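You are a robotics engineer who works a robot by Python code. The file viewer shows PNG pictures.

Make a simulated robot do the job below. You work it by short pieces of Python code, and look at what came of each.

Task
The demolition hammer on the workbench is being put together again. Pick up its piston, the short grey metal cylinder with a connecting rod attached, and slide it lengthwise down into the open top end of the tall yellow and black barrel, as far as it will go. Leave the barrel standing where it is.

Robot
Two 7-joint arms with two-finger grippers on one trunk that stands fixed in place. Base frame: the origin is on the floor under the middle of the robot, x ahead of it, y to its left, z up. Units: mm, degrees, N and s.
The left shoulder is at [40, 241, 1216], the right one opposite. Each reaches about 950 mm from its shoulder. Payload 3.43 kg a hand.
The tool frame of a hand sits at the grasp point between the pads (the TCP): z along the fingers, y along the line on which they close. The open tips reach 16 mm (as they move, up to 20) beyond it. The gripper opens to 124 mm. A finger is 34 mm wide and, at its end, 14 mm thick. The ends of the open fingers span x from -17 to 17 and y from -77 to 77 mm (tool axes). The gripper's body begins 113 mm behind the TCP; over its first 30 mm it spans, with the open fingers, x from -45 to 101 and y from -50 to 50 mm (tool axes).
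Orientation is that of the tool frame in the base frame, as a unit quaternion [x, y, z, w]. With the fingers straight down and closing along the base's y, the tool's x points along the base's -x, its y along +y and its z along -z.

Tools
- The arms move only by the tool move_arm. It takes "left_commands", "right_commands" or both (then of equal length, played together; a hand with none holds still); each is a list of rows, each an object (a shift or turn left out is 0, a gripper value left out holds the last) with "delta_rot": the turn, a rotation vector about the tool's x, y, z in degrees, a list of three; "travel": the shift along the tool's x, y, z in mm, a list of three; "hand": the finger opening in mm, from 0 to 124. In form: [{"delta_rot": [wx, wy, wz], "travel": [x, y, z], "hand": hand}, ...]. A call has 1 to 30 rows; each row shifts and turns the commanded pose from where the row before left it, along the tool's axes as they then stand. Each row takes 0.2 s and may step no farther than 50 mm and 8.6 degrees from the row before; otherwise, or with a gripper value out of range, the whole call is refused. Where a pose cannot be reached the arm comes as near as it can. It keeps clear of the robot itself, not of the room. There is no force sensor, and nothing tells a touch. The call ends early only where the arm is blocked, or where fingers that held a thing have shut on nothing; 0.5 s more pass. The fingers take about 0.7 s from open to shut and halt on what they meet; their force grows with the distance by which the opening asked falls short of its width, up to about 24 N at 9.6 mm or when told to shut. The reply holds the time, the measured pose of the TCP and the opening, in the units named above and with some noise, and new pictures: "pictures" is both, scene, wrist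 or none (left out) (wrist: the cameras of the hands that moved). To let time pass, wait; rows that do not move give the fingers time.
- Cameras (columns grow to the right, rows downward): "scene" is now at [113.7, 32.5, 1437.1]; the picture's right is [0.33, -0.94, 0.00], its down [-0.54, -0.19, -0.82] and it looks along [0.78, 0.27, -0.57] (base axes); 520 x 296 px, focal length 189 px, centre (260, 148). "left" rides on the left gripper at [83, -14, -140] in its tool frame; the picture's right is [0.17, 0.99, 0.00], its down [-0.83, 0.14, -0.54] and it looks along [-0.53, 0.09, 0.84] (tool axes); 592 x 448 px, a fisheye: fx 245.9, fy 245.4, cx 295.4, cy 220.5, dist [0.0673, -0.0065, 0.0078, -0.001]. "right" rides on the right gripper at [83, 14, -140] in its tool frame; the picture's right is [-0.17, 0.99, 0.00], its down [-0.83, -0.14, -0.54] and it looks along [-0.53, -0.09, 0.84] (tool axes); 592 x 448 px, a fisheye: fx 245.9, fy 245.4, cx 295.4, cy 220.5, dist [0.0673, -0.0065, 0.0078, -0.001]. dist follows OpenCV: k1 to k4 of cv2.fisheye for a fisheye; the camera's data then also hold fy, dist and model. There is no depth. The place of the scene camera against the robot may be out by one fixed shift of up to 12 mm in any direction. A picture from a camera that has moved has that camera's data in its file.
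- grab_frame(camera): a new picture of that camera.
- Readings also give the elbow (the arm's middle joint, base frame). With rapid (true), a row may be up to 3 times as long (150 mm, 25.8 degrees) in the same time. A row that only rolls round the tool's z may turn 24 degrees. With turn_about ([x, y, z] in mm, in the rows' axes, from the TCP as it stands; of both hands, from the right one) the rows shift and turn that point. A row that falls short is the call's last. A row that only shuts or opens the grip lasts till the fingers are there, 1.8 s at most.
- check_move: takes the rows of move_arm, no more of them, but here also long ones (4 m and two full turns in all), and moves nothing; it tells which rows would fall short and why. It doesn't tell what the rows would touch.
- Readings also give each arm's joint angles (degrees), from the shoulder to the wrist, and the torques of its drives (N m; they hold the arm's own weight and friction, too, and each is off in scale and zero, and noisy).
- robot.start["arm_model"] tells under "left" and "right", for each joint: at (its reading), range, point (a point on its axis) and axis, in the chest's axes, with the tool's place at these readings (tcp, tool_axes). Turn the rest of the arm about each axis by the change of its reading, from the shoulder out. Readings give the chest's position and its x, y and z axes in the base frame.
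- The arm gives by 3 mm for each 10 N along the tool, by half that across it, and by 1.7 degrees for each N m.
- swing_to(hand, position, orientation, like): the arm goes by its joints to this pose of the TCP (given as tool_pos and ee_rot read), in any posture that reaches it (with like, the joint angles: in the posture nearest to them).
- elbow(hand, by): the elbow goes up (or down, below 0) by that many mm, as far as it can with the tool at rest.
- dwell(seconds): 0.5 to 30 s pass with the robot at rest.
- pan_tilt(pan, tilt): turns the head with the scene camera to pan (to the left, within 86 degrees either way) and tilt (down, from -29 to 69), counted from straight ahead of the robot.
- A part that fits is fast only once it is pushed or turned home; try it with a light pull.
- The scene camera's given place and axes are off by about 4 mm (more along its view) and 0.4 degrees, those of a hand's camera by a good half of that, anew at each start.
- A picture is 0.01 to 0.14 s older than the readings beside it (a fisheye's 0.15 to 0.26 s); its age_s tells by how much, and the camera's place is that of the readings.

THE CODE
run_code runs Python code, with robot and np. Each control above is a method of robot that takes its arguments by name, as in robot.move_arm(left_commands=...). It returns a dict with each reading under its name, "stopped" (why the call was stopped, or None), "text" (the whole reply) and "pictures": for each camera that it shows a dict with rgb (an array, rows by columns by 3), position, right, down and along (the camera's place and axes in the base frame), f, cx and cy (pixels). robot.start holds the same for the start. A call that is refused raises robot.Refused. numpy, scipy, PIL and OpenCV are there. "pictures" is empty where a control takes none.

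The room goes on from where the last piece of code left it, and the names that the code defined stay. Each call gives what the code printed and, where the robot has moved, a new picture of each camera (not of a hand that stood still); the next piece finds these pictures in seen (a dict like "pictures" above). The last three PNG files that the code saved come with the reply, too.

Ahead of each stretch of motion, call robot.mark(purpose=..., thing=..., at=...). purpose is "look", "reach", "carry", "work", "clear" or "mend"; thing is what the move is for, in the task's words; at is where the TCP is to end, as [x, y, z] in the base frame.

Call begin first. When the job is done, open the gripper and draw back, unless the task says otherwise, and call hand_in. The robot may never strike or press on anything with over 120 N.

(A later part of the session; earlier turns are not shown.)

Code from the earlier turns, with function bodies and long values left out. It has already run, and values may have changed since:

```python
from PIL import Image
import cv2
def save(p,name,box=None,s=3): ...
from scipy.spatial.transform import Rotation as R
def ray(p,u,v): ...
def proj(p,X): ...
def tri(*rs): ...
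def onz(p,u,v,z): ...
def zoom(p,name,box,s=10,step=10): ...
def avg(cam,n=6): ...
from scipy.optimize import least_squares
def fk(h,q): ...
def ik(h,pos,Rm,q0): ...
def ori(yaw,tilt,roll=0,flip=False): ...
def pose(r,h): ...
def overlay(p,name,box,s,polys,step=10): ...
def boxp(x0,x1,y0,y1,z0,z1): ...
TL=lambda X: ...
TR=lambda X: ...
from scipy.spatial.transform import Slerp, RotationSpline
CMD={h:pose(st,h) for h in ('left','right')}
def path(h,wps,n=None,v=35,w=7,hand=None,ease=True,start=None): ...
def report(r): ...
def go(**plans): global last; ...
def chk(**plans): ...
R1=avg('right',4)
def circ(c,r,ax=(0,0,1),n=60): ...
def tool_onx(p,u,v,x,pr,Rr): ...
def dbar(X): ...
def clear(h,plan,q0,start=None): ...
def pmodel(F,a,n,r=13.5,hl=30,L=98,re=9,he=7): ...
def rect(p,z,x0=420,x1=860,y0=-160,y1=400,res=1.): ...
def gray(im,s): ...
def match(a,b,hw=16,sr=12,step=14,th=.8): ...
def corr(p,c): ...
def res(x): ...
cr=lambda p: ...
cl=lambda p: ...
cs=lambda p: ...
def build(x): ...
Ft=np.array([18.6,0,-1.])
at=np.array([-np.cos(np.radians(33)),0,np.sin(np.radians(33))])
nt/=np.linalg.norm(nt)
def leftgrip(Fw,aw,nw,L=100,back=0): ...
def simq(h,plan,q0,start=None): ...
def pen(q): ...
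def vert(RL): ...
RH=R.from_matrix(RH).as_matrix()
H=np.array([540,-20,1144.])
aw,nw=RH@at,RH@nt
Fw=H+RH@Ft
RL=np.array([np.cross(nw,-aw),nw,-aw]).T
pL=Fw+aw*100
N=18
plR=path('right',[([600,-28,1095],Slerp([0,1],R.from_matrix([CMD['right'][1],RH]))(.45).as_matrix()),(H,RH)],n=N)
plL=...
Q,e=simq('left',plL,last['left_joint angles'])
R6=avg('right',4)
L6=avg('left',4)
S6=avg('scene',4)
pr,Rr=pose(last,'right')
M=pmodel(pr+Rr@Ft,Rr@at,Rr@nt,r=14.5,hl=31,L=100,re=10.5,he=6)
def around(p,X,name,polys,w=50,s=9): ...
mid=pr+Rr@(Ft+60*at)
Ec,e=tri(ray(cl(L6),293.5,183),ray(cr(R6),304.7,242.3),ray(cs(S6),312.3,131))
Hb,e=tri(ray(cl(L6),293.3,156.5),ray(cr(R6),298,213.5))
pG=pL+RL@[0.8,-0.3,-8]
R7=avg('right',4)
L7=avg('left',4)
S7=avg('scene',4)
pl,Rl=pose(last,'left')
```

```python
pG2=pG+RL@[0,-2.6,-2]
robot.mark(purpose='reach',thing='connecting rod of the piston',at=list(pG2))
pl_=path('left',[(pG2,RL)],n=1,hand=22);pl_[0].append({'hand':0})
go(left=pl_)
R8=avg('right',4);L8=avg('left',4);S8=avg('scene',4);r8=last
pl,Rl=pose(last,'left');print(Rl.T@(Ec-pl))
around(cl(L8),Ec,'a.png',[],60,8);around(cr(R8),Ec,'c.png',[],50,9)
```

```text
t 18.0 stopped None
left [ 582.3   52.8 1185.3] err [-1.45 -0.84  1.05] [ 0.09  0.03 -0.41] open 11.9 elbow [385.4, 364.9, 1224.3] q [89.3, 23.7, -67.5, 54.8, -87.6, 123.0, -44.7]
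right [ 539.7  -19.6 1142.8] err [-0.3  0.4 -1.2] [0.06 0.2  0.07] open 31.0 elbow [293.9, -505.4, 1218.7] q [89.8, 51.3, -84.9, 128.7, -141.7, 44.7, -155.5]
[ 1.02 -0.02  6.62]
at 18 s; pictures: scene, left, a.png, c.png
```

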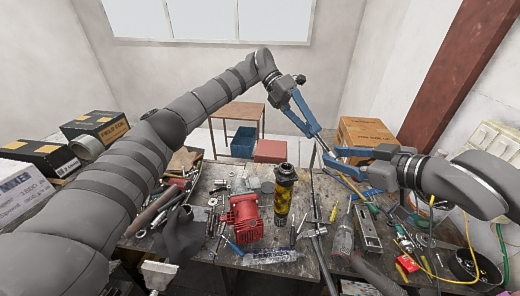

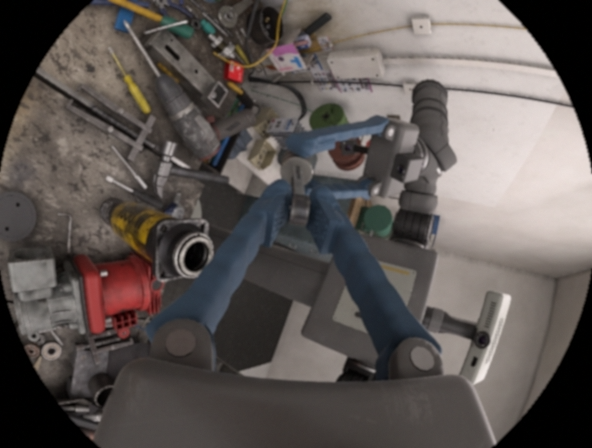

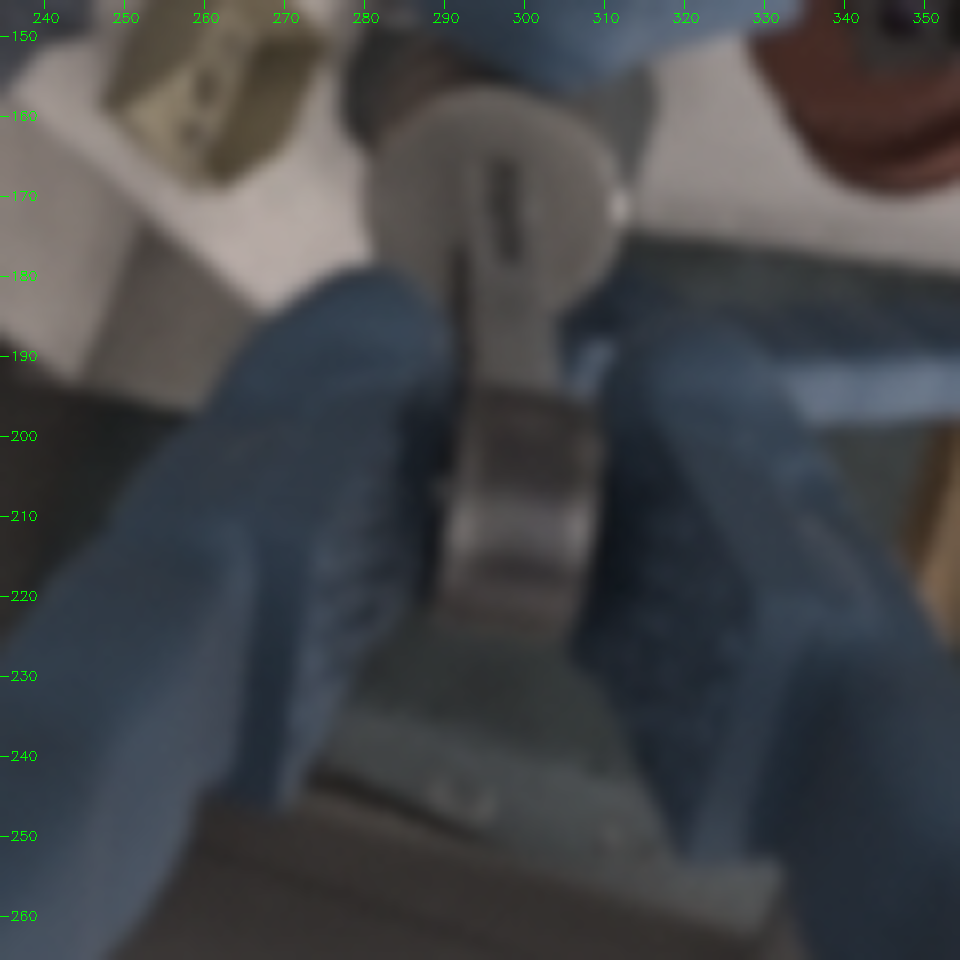

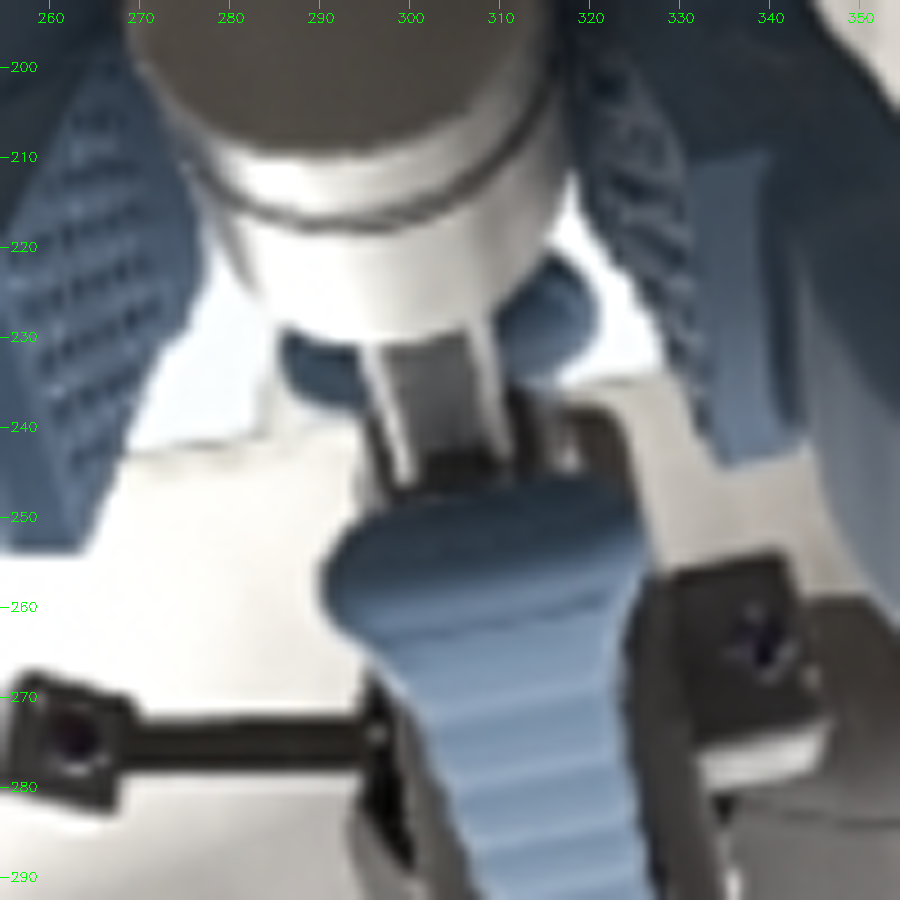

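```python
robot.mark(purpose='clear',thing='piston',at=list(H))
go(right=([{'hand':124}],CMD['right']))
R9=avg('right',4);L9=avg('left',4);S9=avg('scene',4);r9=last
around(cl(L9),Ec,'a.png',[],60,8);around(cr(R9),Hb,'b.png',[],60,8);around(cs(S9),mid,'c.png',M,35,12)
```

```text
t 19.2 stopped None
left [ 582.7   52.9 1185.3] err [-1.05 -0.74  1.05] [ 0.16 -0.2  -0.27] open 11.9 elbow [385.4, 364.9, 1224.3] q [89.3, 23.7, -67.6, 54.8, -87.7, 122.9, -44.6]
right [ 539.   -19.6 1143. ] err [-1.   0.4 -1. ] [-0.29  0.2   0.09] open 123.9 elbow [293.3, -507.8, 1218.6] q [90.0, 51.3, -85.1, 128.8, -141.7, 45.1, -155.7]
at 19 s; pictures: scene, right, a.png, b.png, c.png
```

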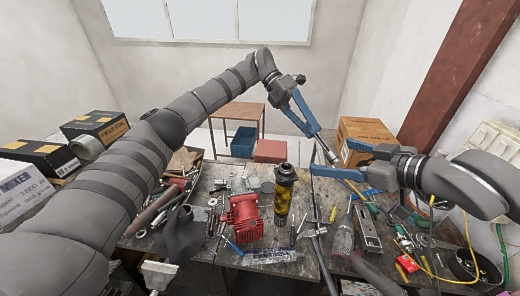

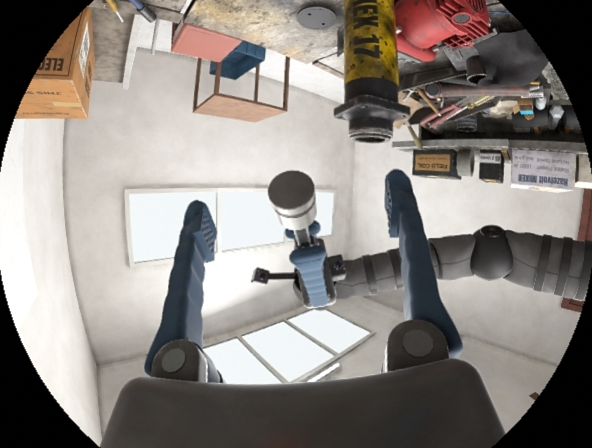

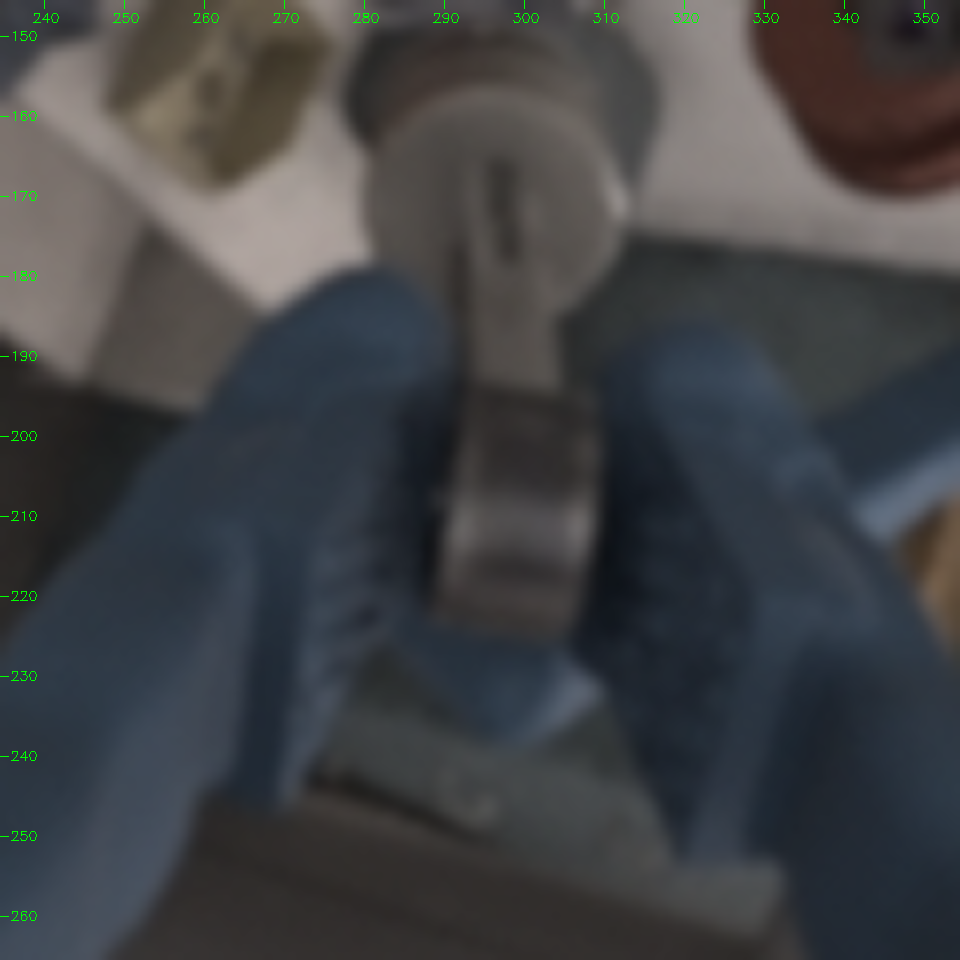

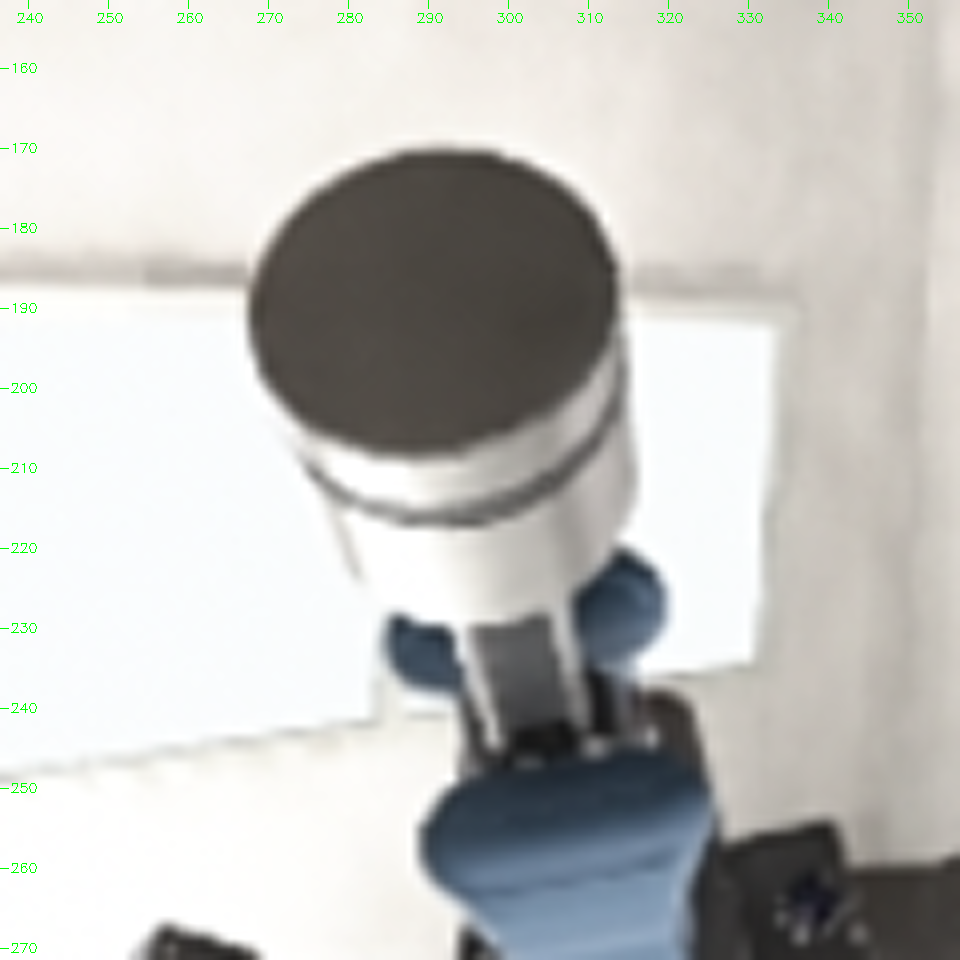

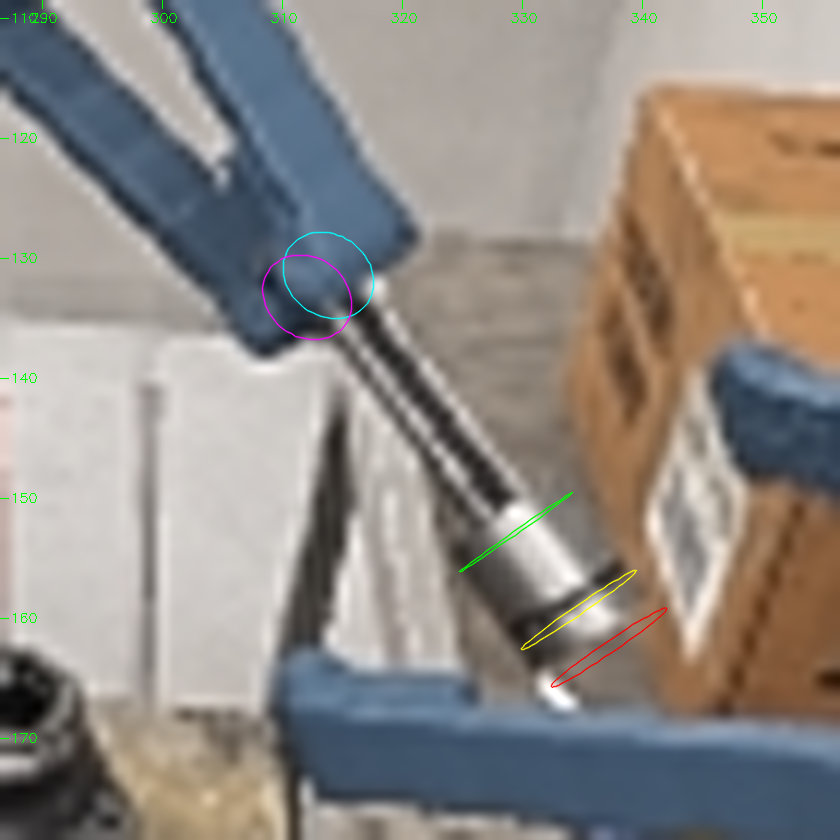

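```python
B=np.array([541.5,103.5,1072.])
around(cl(L9),B,'a.png',[circ(B,15.5),circ(B-[0,0,3],23)],40,12)
around(cr(R1),B,'b.png',[circ(B,15.5),circ(B-[0,0,3],23)],35,12)
RV=vert(RL);print(RV)
fl=np.array([0.5,0,108.])
sl=Slerp([0,1],R.from_matrix([RL,RV]))
wps=[]
for u,Fp in ((.3,[552,15,1128]),(.7,[551,72,1112]),(1,B+[0,0,18])):
    Ru=sl(u).as_matrix();wps.append((np.array(Fp)-Ru@fl,Ru))
plL=path('left',wps,v=25,w=6)
pr,Rr=pose(last,'right')
fing=np.array([[x,y,z] for x in np.linspace(-17,17,5) for y in (-77,-62,62,77) for z in np.linspace(-30,18,6)])@Rr.T+pr
p,r=CMD['left']
for row in plL[0]:
    p=p+r@row['travel'];r=r@R.from_rotvec(row['delta_rot'],degrees=True).as_matrix()
    ax=np.linspace(p,p+r@fl,15);print(p.round(),(p+r@fl).round(),round(np.linalg.norm(ax[:,None]-fing,axis=2).min()-15))
chk(left=plL)
```

```text
[[ 0.7  -0.71  0.  ]
 [-0.71 -0.7   0.  ]
 [-0.   -0.   -1.  ]]
[ 584.   55. 1186.] [ 542.  -25. 1127.] 45
[ 584.   59. 1192.] [ 543.  -18. 1128.] 47
[ 585.   65. 1199.] [ 546.   -9. 1130.] 44
[ 585.   72. 1207.] [ 549.    4. 1130.] 40
[ 585.   78. 1210.] [ 553.   17. 1127.] 39
[ 583.   85. 1212.] [ 554.   31. 1123.] 39
[ 578.   91. 1214.] [ 554.   45. 1119.] 41
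[ 573.   97. 1215.] [ 553.   58. 1116.] 46
[ 567.  100. 1215.] [ 551.   70. 1113.] 51
[ 561.  102. 1214.] [ 550.   80. 1108.] 56
[ 553.  103. 1209.] [ 547.   90. 1102.] 60
[ 547.  104. 1203.] [ 544.   97. 1096.] 63
[ 543.  104. 1200.] [ 542.  102. 1092.] 64
[ 541.  104. 1198.] [ 541.  104. 1090.] 64
every row is in reach
at 19 s; pictures: scene, a.png, b.png
```

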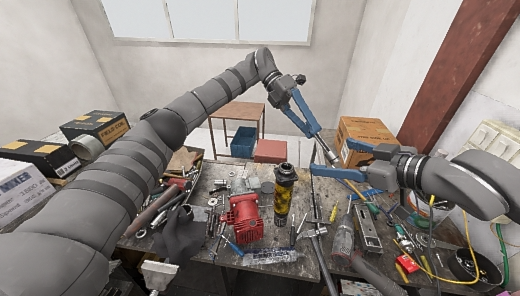

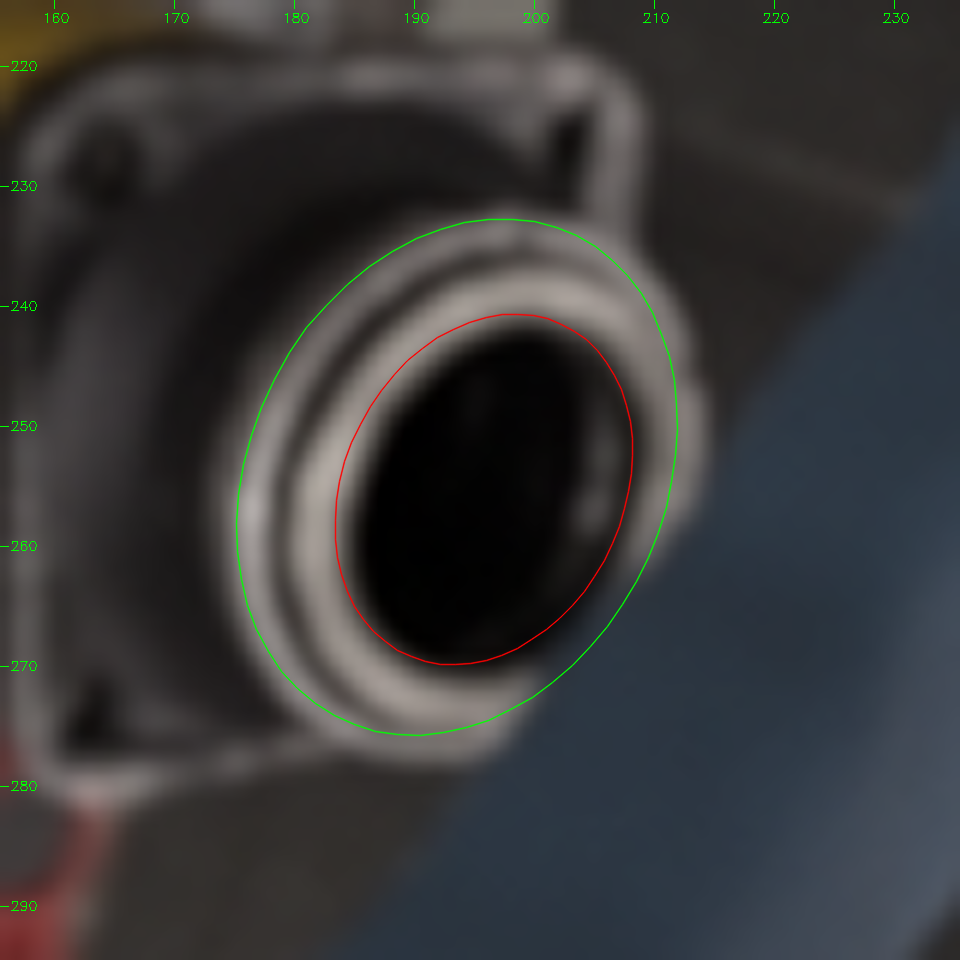

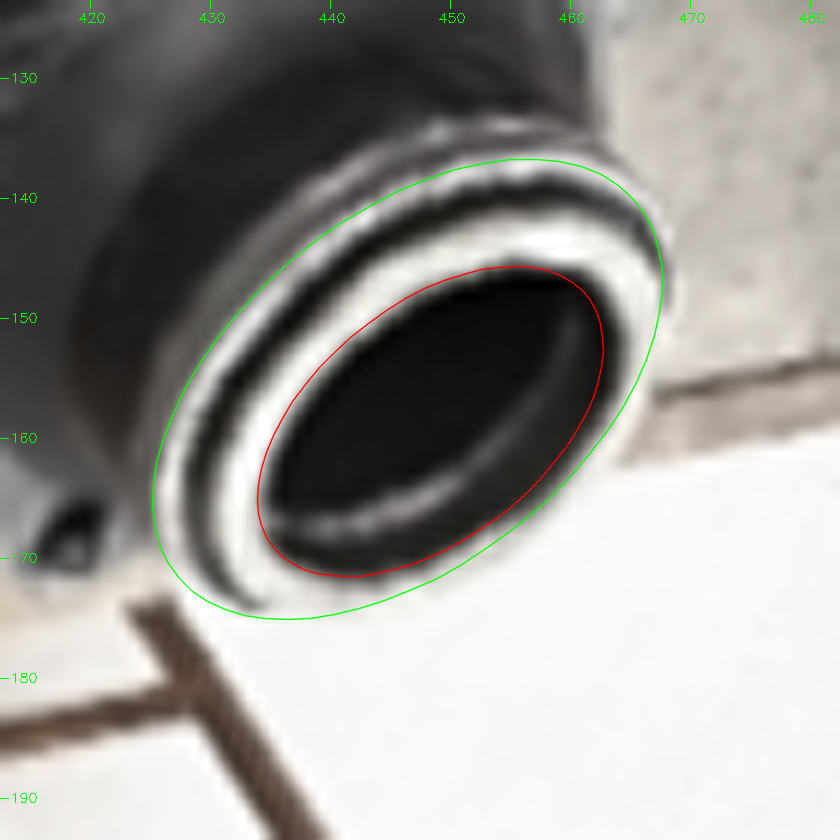

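```python
wps[-1]=(B+[0,0,12]-RV@fl,RV)
robot.mark(purpose='carry',thing='piston',at=list(wps[-1][0]))
go(left=path('left',wps,v=25,w=6))
Ra=avg('right',8);La=avg('left',8);Sa=avg('scene',8);ra=last
pl,Rl=pose(last,'left')
M=[circ(B,15.5),circ(pl+Rl@fl,14.5,Rl[:,2]),circ(pl+Rl@(fl-[0,0,31]),14.5,Rl[:,2])]
around(cl(La),B+[0,0,20],'a.png',M,35,14);around(cr(Ra),B+[0,0,45],'b.png',M,65,8);around(cs(Sa),B+[0,0,45],'c.png',M,28,18)
```

```text
t 22.6 stopped None
left [ 539.5  104.  1193.7] err [-1.65  0.14  1.7 ] [-0.3  -0.12 -0.12] open 11.9 elbow [357.5, 369.3, 1350.9] q [112.8, 25.3, -88.1, 83.2, -117.3, 130.0, -31.8]
right [ 539.2  -19.6 1143. ] err [-0.8  0.4 -1. ] [-0.29  0.2   0.09] open 123.9 elbow [293.3, -507.8, 1218.6] q [90.0, 51.3, -85.1, 128.8, -141.7, 45.1, -155.8]
at 23 s; pictures: scene, left, a.png, b.png, c.png
```

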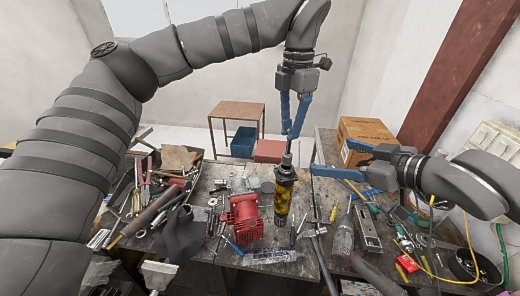

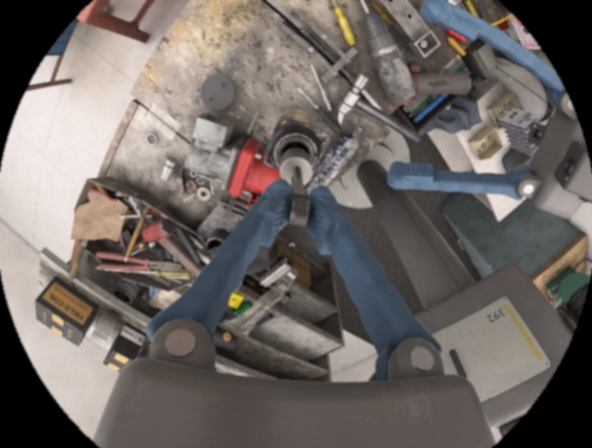

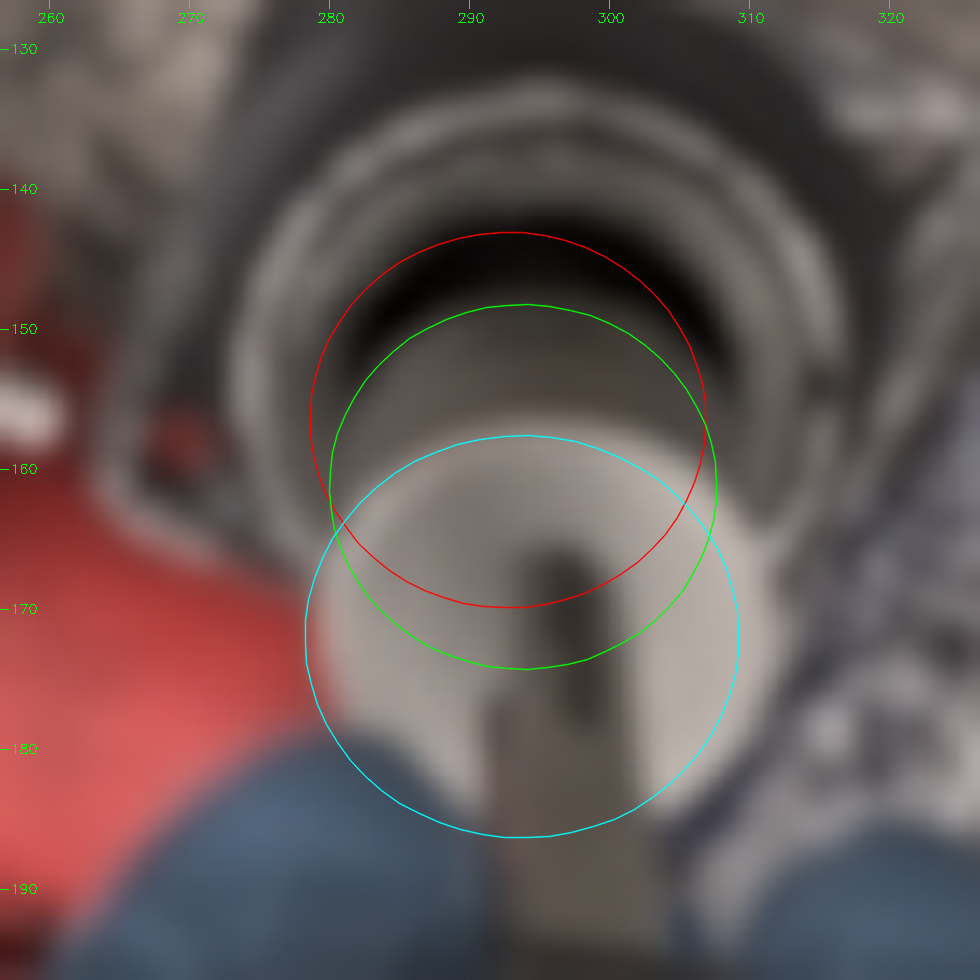

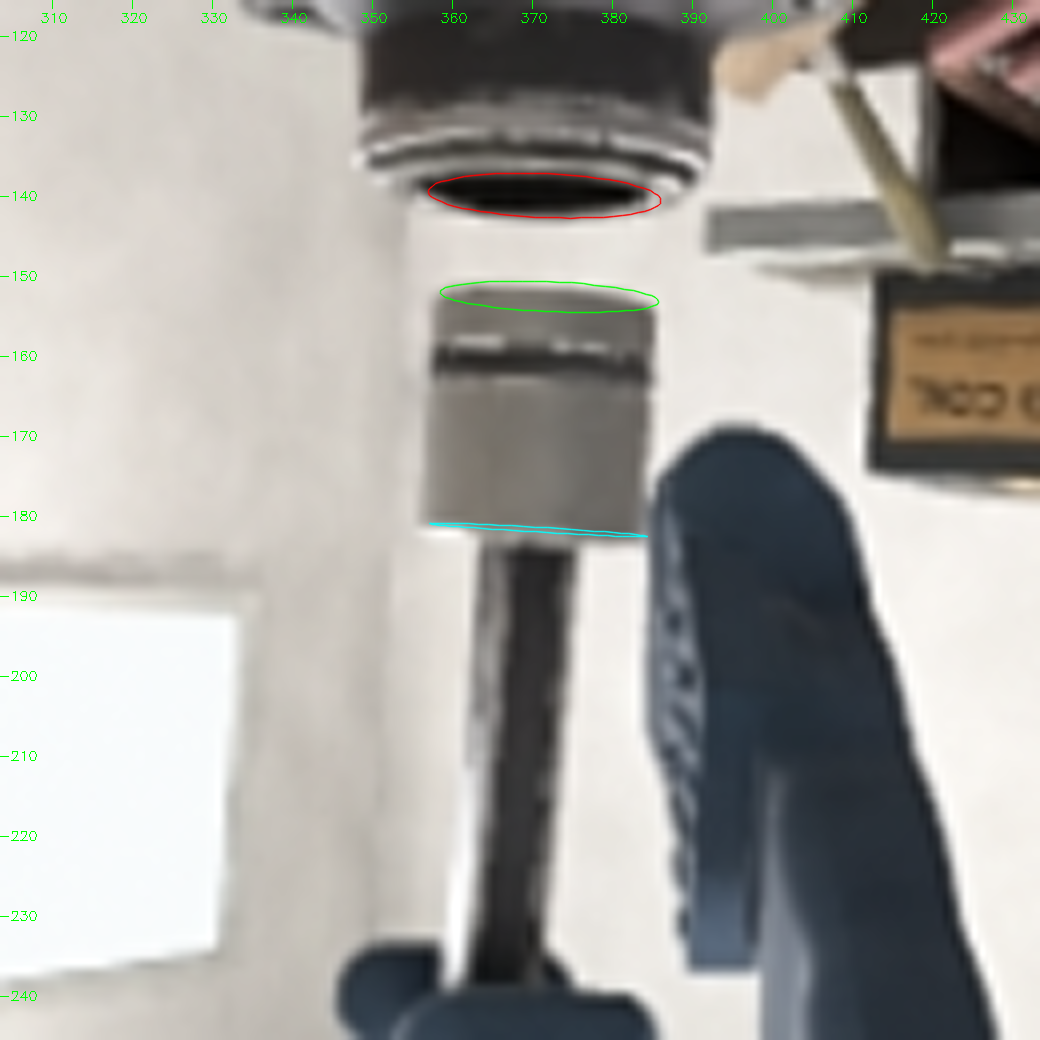

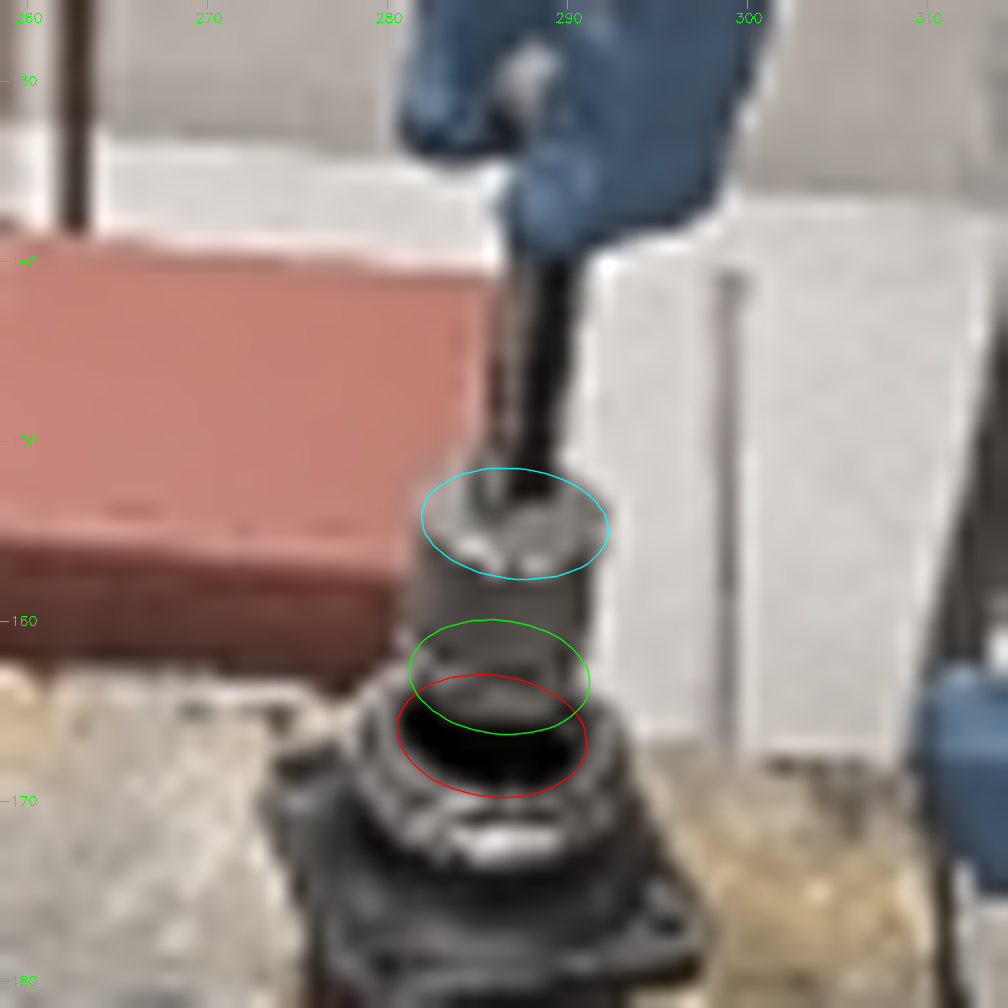

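```python
from scipy.ndimage import map_coordinates, gaussian_filter1d
def samp(p,X):
    uv=proj(p,X);g=(p['rgb'].astype(float)/255).mean(2)
    return map_coordinates(g,[uv[:,1],uv[:,0]],order=3)
def edge(p,P0,d,r0,r1,sign):
    t=np.arange(r0,r1,.05);g=sign*np.gradient(gaussian_filter1d(samp(p,P0+np.outer(t,d)),6));i=g.argmax();return t[i],g[i]*20
def side(p,c):
    v=c-p['position'];v[2]=0;v/=np.linalg.norm(v);return np.array([-v[1],v[0],0])
def sil(p,c,zs,r,tol=4):
    d=side(p,c.copy());out=[]
    for z in zs:
        P0=np.array([c[0],c[1],z]);a_,_=edge(p,P0,d,r-tol,r+tol,1);b_,_=edge(p,P0,-d,r-tol,r+tol,1);out.append((z,(a_-b_)/2,a_+b_))
    return d,np.array(out)
p=cr(Ra)
for zs,r in (([1054,1056,1058,1060],23.5),([1089,1092,1096,1100,1104],15),([1125,1135,1145,1155,1165],6)):
    d,o=sil(p,B,zs,r);print(d,o.T)
def cfit(p,c,r0,r1,sign,angs):
    pts=[]
    for a_ in np.radians(angs):
        d=np.array([np.cos(a_),np.sin(a_),0]);t,g=edge(p,c,d,r0,r1,sign);pts.append((d*t)[:2])
    pts=np.array(pts);s=least_squares(lambda x:np.linalg.norm(pts-x[:2],axis=1)-x[2],[0,0,(r0+r1)/2],loss='soft_l1',f_scale=.2)
    return s.x+[c[0],c[1],0],np.std(s.fun)
def flat(p,c,w=32,res=.07):
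    return rect(p,c[2],c[0]-w,c[0]+w,c[1]-w,c[1]+w,res)
def rings(im,c,cs_,rs,w=32,res=.07):
    im=im.copy()
    for r in rs: cv2.circle(im,(int((w-(cs_[1]-c[1]))/res),int((w-(cs_[0]-c[0]))/res)),int(r/res),(0,255,0),1,cv2.LINE_AA)
    return im
p=cl(La)
c1=np.array([541.3,101.5,1072]);f1=cfit(p,c1,13,18.5,1,np.arange(-115,26,5));print('mouth',f1)
c0=np.array([541.3,101.5,1069]);f0=cfit(p,c0,22,27,-1,np.arange(-150,61,5));print('outer',f0)
c2=np.array([539.3,101.7,1117.3]);f2=cfit(p,c2,12,18,-1,np.arange(-175,75,5));print('head top',f2)
Image.fromarray(np.hstack([rings(flat(p,c1),c1,f1[0],[f1[0][2],20]),rings(flat(p,c2),c2,f2[0],[f2[0][2]])])).save('a.png')
def vrect(p,c,w=35,z0=1030,z1=1190,res=.16):
    d=side(p,c.copy());T,Z=np.meshgrid(np.arange(w,-w,-res),np.arange(z1,z0,-res))
    X=np.array([c[0],c[1],0])+T.reshape(-1,1)*d+Z.reshape(-1,1)*[0,0,1]
    uv=proj(p,X).reshape(T.shape+(2,)).astype(np.float32);im=cv2.remap(p['rgb'],uv[...,0],uv[...,1],cv2.INTER_CUBIC)
    for t in (-15,0,15): im[::3,int((w-t)/res)]=(0,255,0)
    for z in range(int(z0),int(z1),10): cv2.putText(im,'-%d'%z,(0,int((z1-z)/res)+4),0,.4,(255,0,0),1)
    return im
Image.fromarray(np.hstack([vrect(cr(Ra),B),vrect(cs(Sa),B)])).save('b.png')
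print(sil(cs(Sa),B,[1096,1100,1104,1108,1112],15))
```

```text
[-0.92  0.38  0.  ] [[1054.   1056.   1058.   1060.  ]
 [  -1.48   -1.4    -1.48   -1.43]
 [  46.85   46.9    47.05   47.25]]
[-0.92  0.38  0.  ] [[1089.   1092.   1096.   1100.   1104.  ]
 [   0.65    0.73    0.73    0.58    0.5 ]
 [  29.8    29.65   29.65   29.55   30.1 ]]
[-0.92  0.38  0.  ] [[1125.   1135.   1145.   1155.   1165.  ]
 [   0.15    0.1     1.7     1.65    1.47]
 [  13.1    13.1     9.1     9.      9.65]]
mouth (array([541.09, 100.7 ,  16.07]), np.float64(0.5679404370105074))
outer (array([541.65, 100.17,  24.36]), np.float64(0.1773260550161578))
head top (array([539.47, 101.68,  15.41]), np.float64(0.2265913061509672))
(array([-0.16,  0.99,  0.  ]), array([[1096.  ,   -1.25,   25.8 ],
       [1100.  ,   -1.08,   25.85],
       [1104.  ,    0.45,   28.1 ],
       [1108.  ,    0.63,   27.85],
       [1112.  ,    0.75,   30.1 ]]))
at 23 s; pictures: a.png, b.png
```

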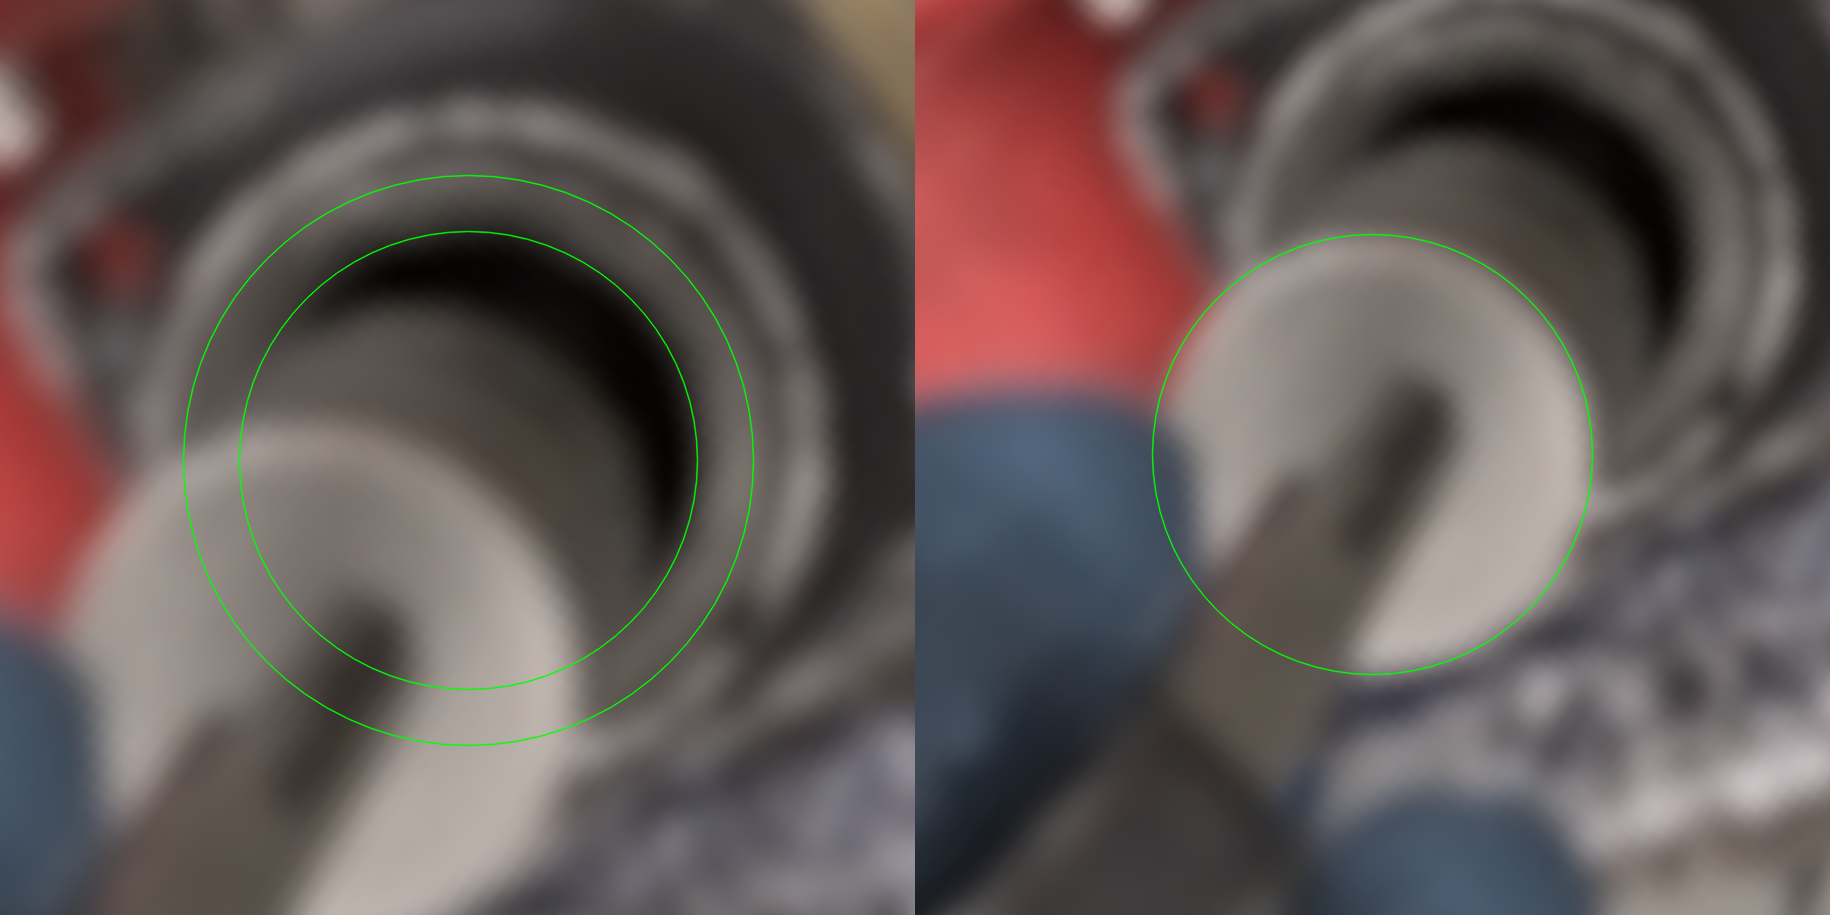

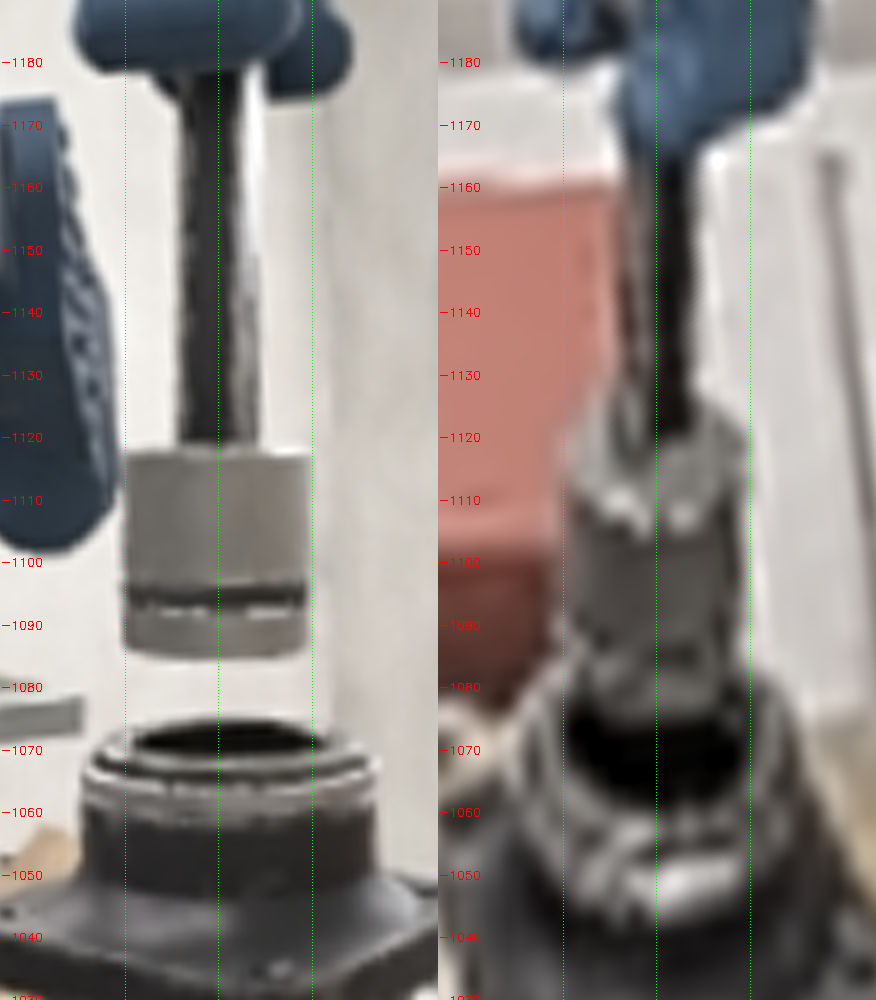

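```python
tgt=CMD['left'][0]+[1.95,-1.0,-11]
robot.mark(purpose='carry',thing='piston',at=list(tgt))
go(left=path('left',[(tgt,RV)],n=2))
def measure():
    global Ra,La,Sa
    Ra=avg('right',6);La=avg('left',6);Sa=avg('scene',6)
    pl,Rl=pose(last,'left');zf=pl[2]-107.5
    p=cr(Ra)
    d,o=sil(p,B,[1054,1056,1058,1060],23.5);print('barrel',o[:,1].mean())
    zs=[z for z in zf+np.array([3,6,10,14,18,24,28]) if 1078<z<1104]
    if zs: d,o=sil(p,B,zs,15);print('piston',o.T)
    p=cl(La)
    c0=np.array([541.3,101.5,1069]);f0=cfit(p,c0,22,27,-1,np.arange(-150,61,5));print('outer',f0)
    c2=np.array([541.3,100.7,zf+31.3]);f2=cfit(p,c2,12,18,-1,np.arange(-175,75,5));print('head top',f2)
    Image.fromarray(flat(p,c0)).save('a.png')
    Image.fromarray(np.hstack([vrect(cr(Ra),B),vrect(cs(Sa),B)])).save('b.png')
    print(last['left_joint torques'])
measure()
```

```text
t 23.5 stopped None
left [ 541.4  102.3 1181.3] err [-1.7  -0.56  0.3 ] [-0.36  0.03 -0.12] open 11.9 elbow [358.8, 367.9, 1344.1] q [111.5, 25.4, -88.0, 83.9, -117.6, 128.9, -30.7]
right [ 539.2  -19.6 1143. ] err [-0.8  0.4 -1. ] [-0.29  0.2   0.09] open 123.9 elbow [290.0, -508.7, 1215.4] q [90.0, 51.3, -85.1, 128.8, -141.7, 45.1, -155.8]
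barrel -1.481250000000021
piston [[1079.8  1083.8  1087.8  1091.8  1097.8  1101.8 ]
 [  -1.48   -1.33   -1.28   -1.33   -1.4    -1.4 ]
 [  29.75   29.85   29.15   29.55   29.3    29.  ]]
outer (array([542.23,  99.9 ,  24.08]), np.float64(0.13882982482410303))
head top (array([541.16, 101.19,  15.41]), np.float64(0.3016288327689915))
[22.04, 0.22, 9.0, -2.25, -0.25, -0.09, -0.03]
at 23 s; pictures: scene, left, a.png, b.png
```

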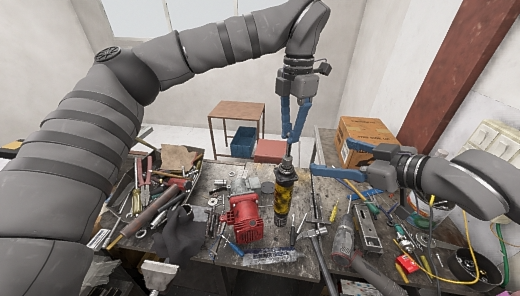

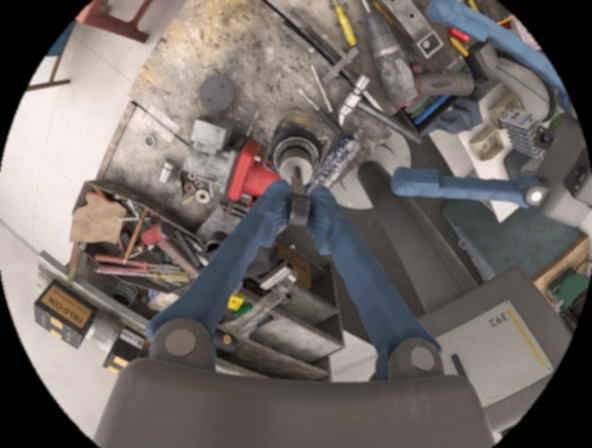

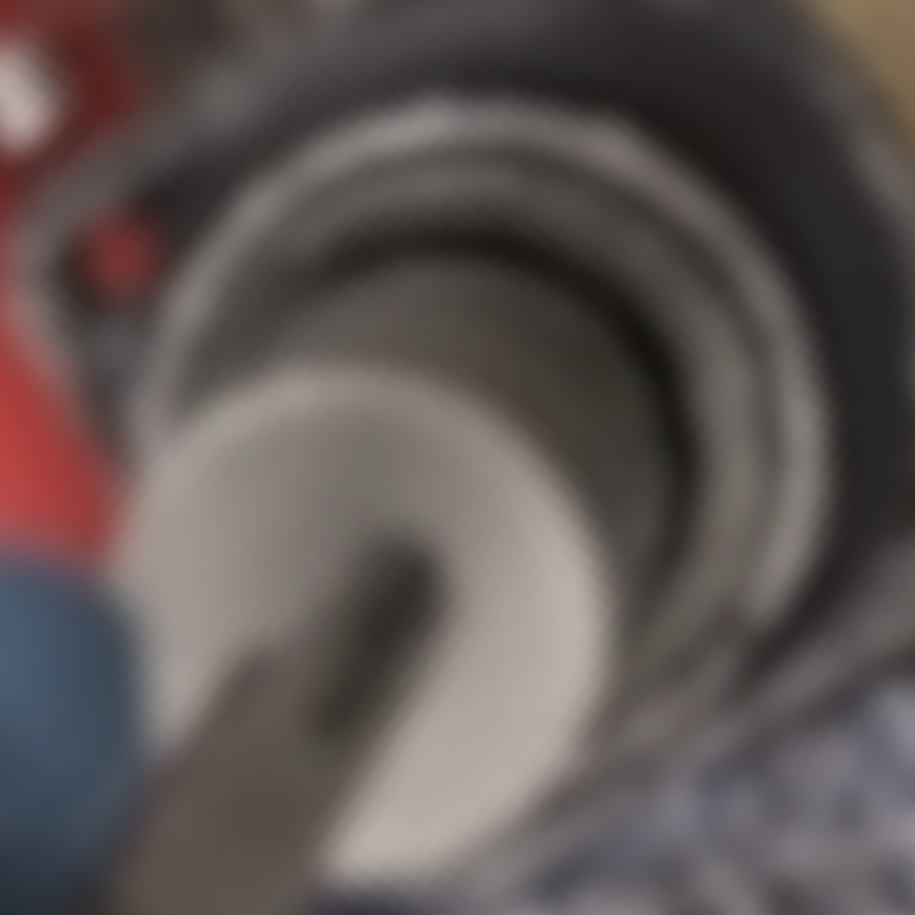

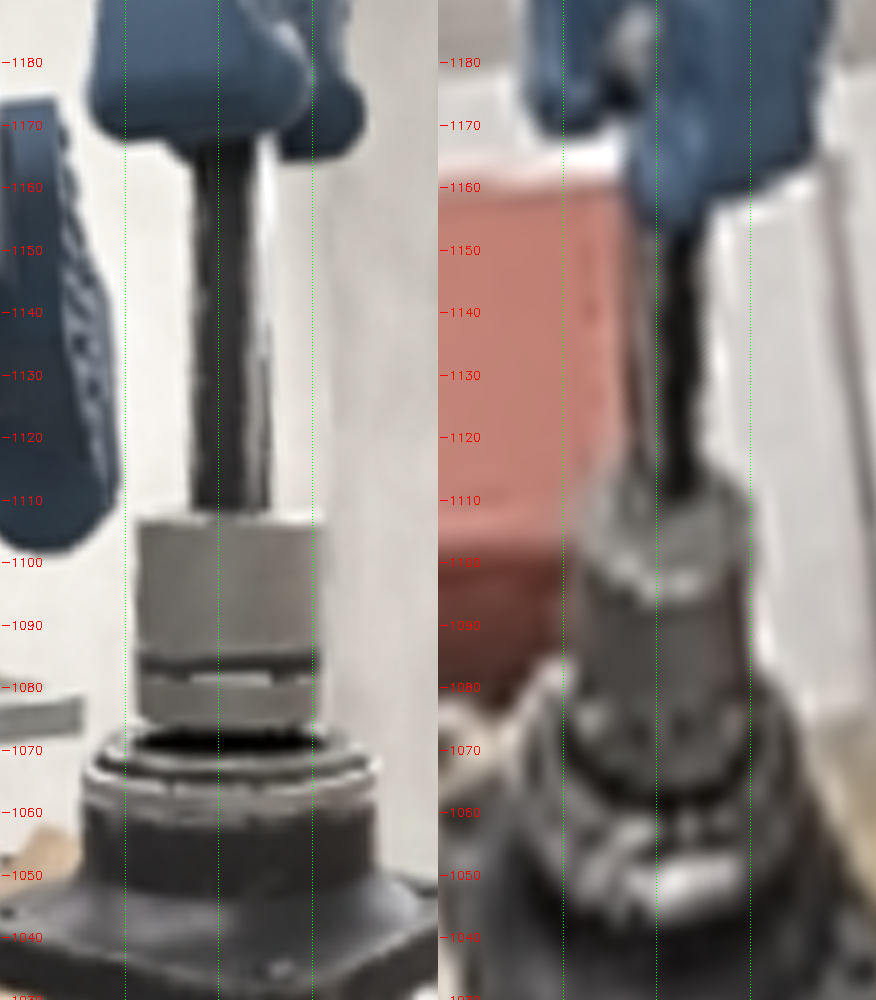

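```python
tgt=CMD['left'][0]+[0,0,-17]
robot.mark(purpose='work',thing='piston into the barrel',at=list(tgt))
go(left=path('left',[(tgt,RV)],n=6))
measure()
```

```text
t 25.1 stopped None
left [ 541.8  102.1 1164.1] err [-1.3  -0.76  0.1 ] [-0.26 -0.02 -0.12] open 11.9 elbow [362.3, 372.0, 1331.3] q [109.6, 26.0, -87.8, 85.6, -118.0, 127.2, -28.9]
right [ 539.2  -19.6 1143. ] err [-0.8  0.4 -1. ] [-0.29  0.2   0.09] open 123.9 elbow [292.4, -506.7, 1218.5] q [90.0, 51.3, -85.1, 128.8, -141.7, 45.1, -155.8]
barrel -1.481250000000021
piston [[1080.6  1084.6 ]
 [  -1.75   -1.9 ]
 [  29.8    29.8 ]]
outer (array([542.17, 101.11,  24.09]), np.float64(0.1927658905969981))
head top (array([541.19, 101.6 ,  15.53]), np.float64(0.36969579790868945))
[22.26, 0.69, 8.85, -1.75, -0.24, -0.06, -0.05]
at 25 s; pictures: scene, left, a.png, b.png
```

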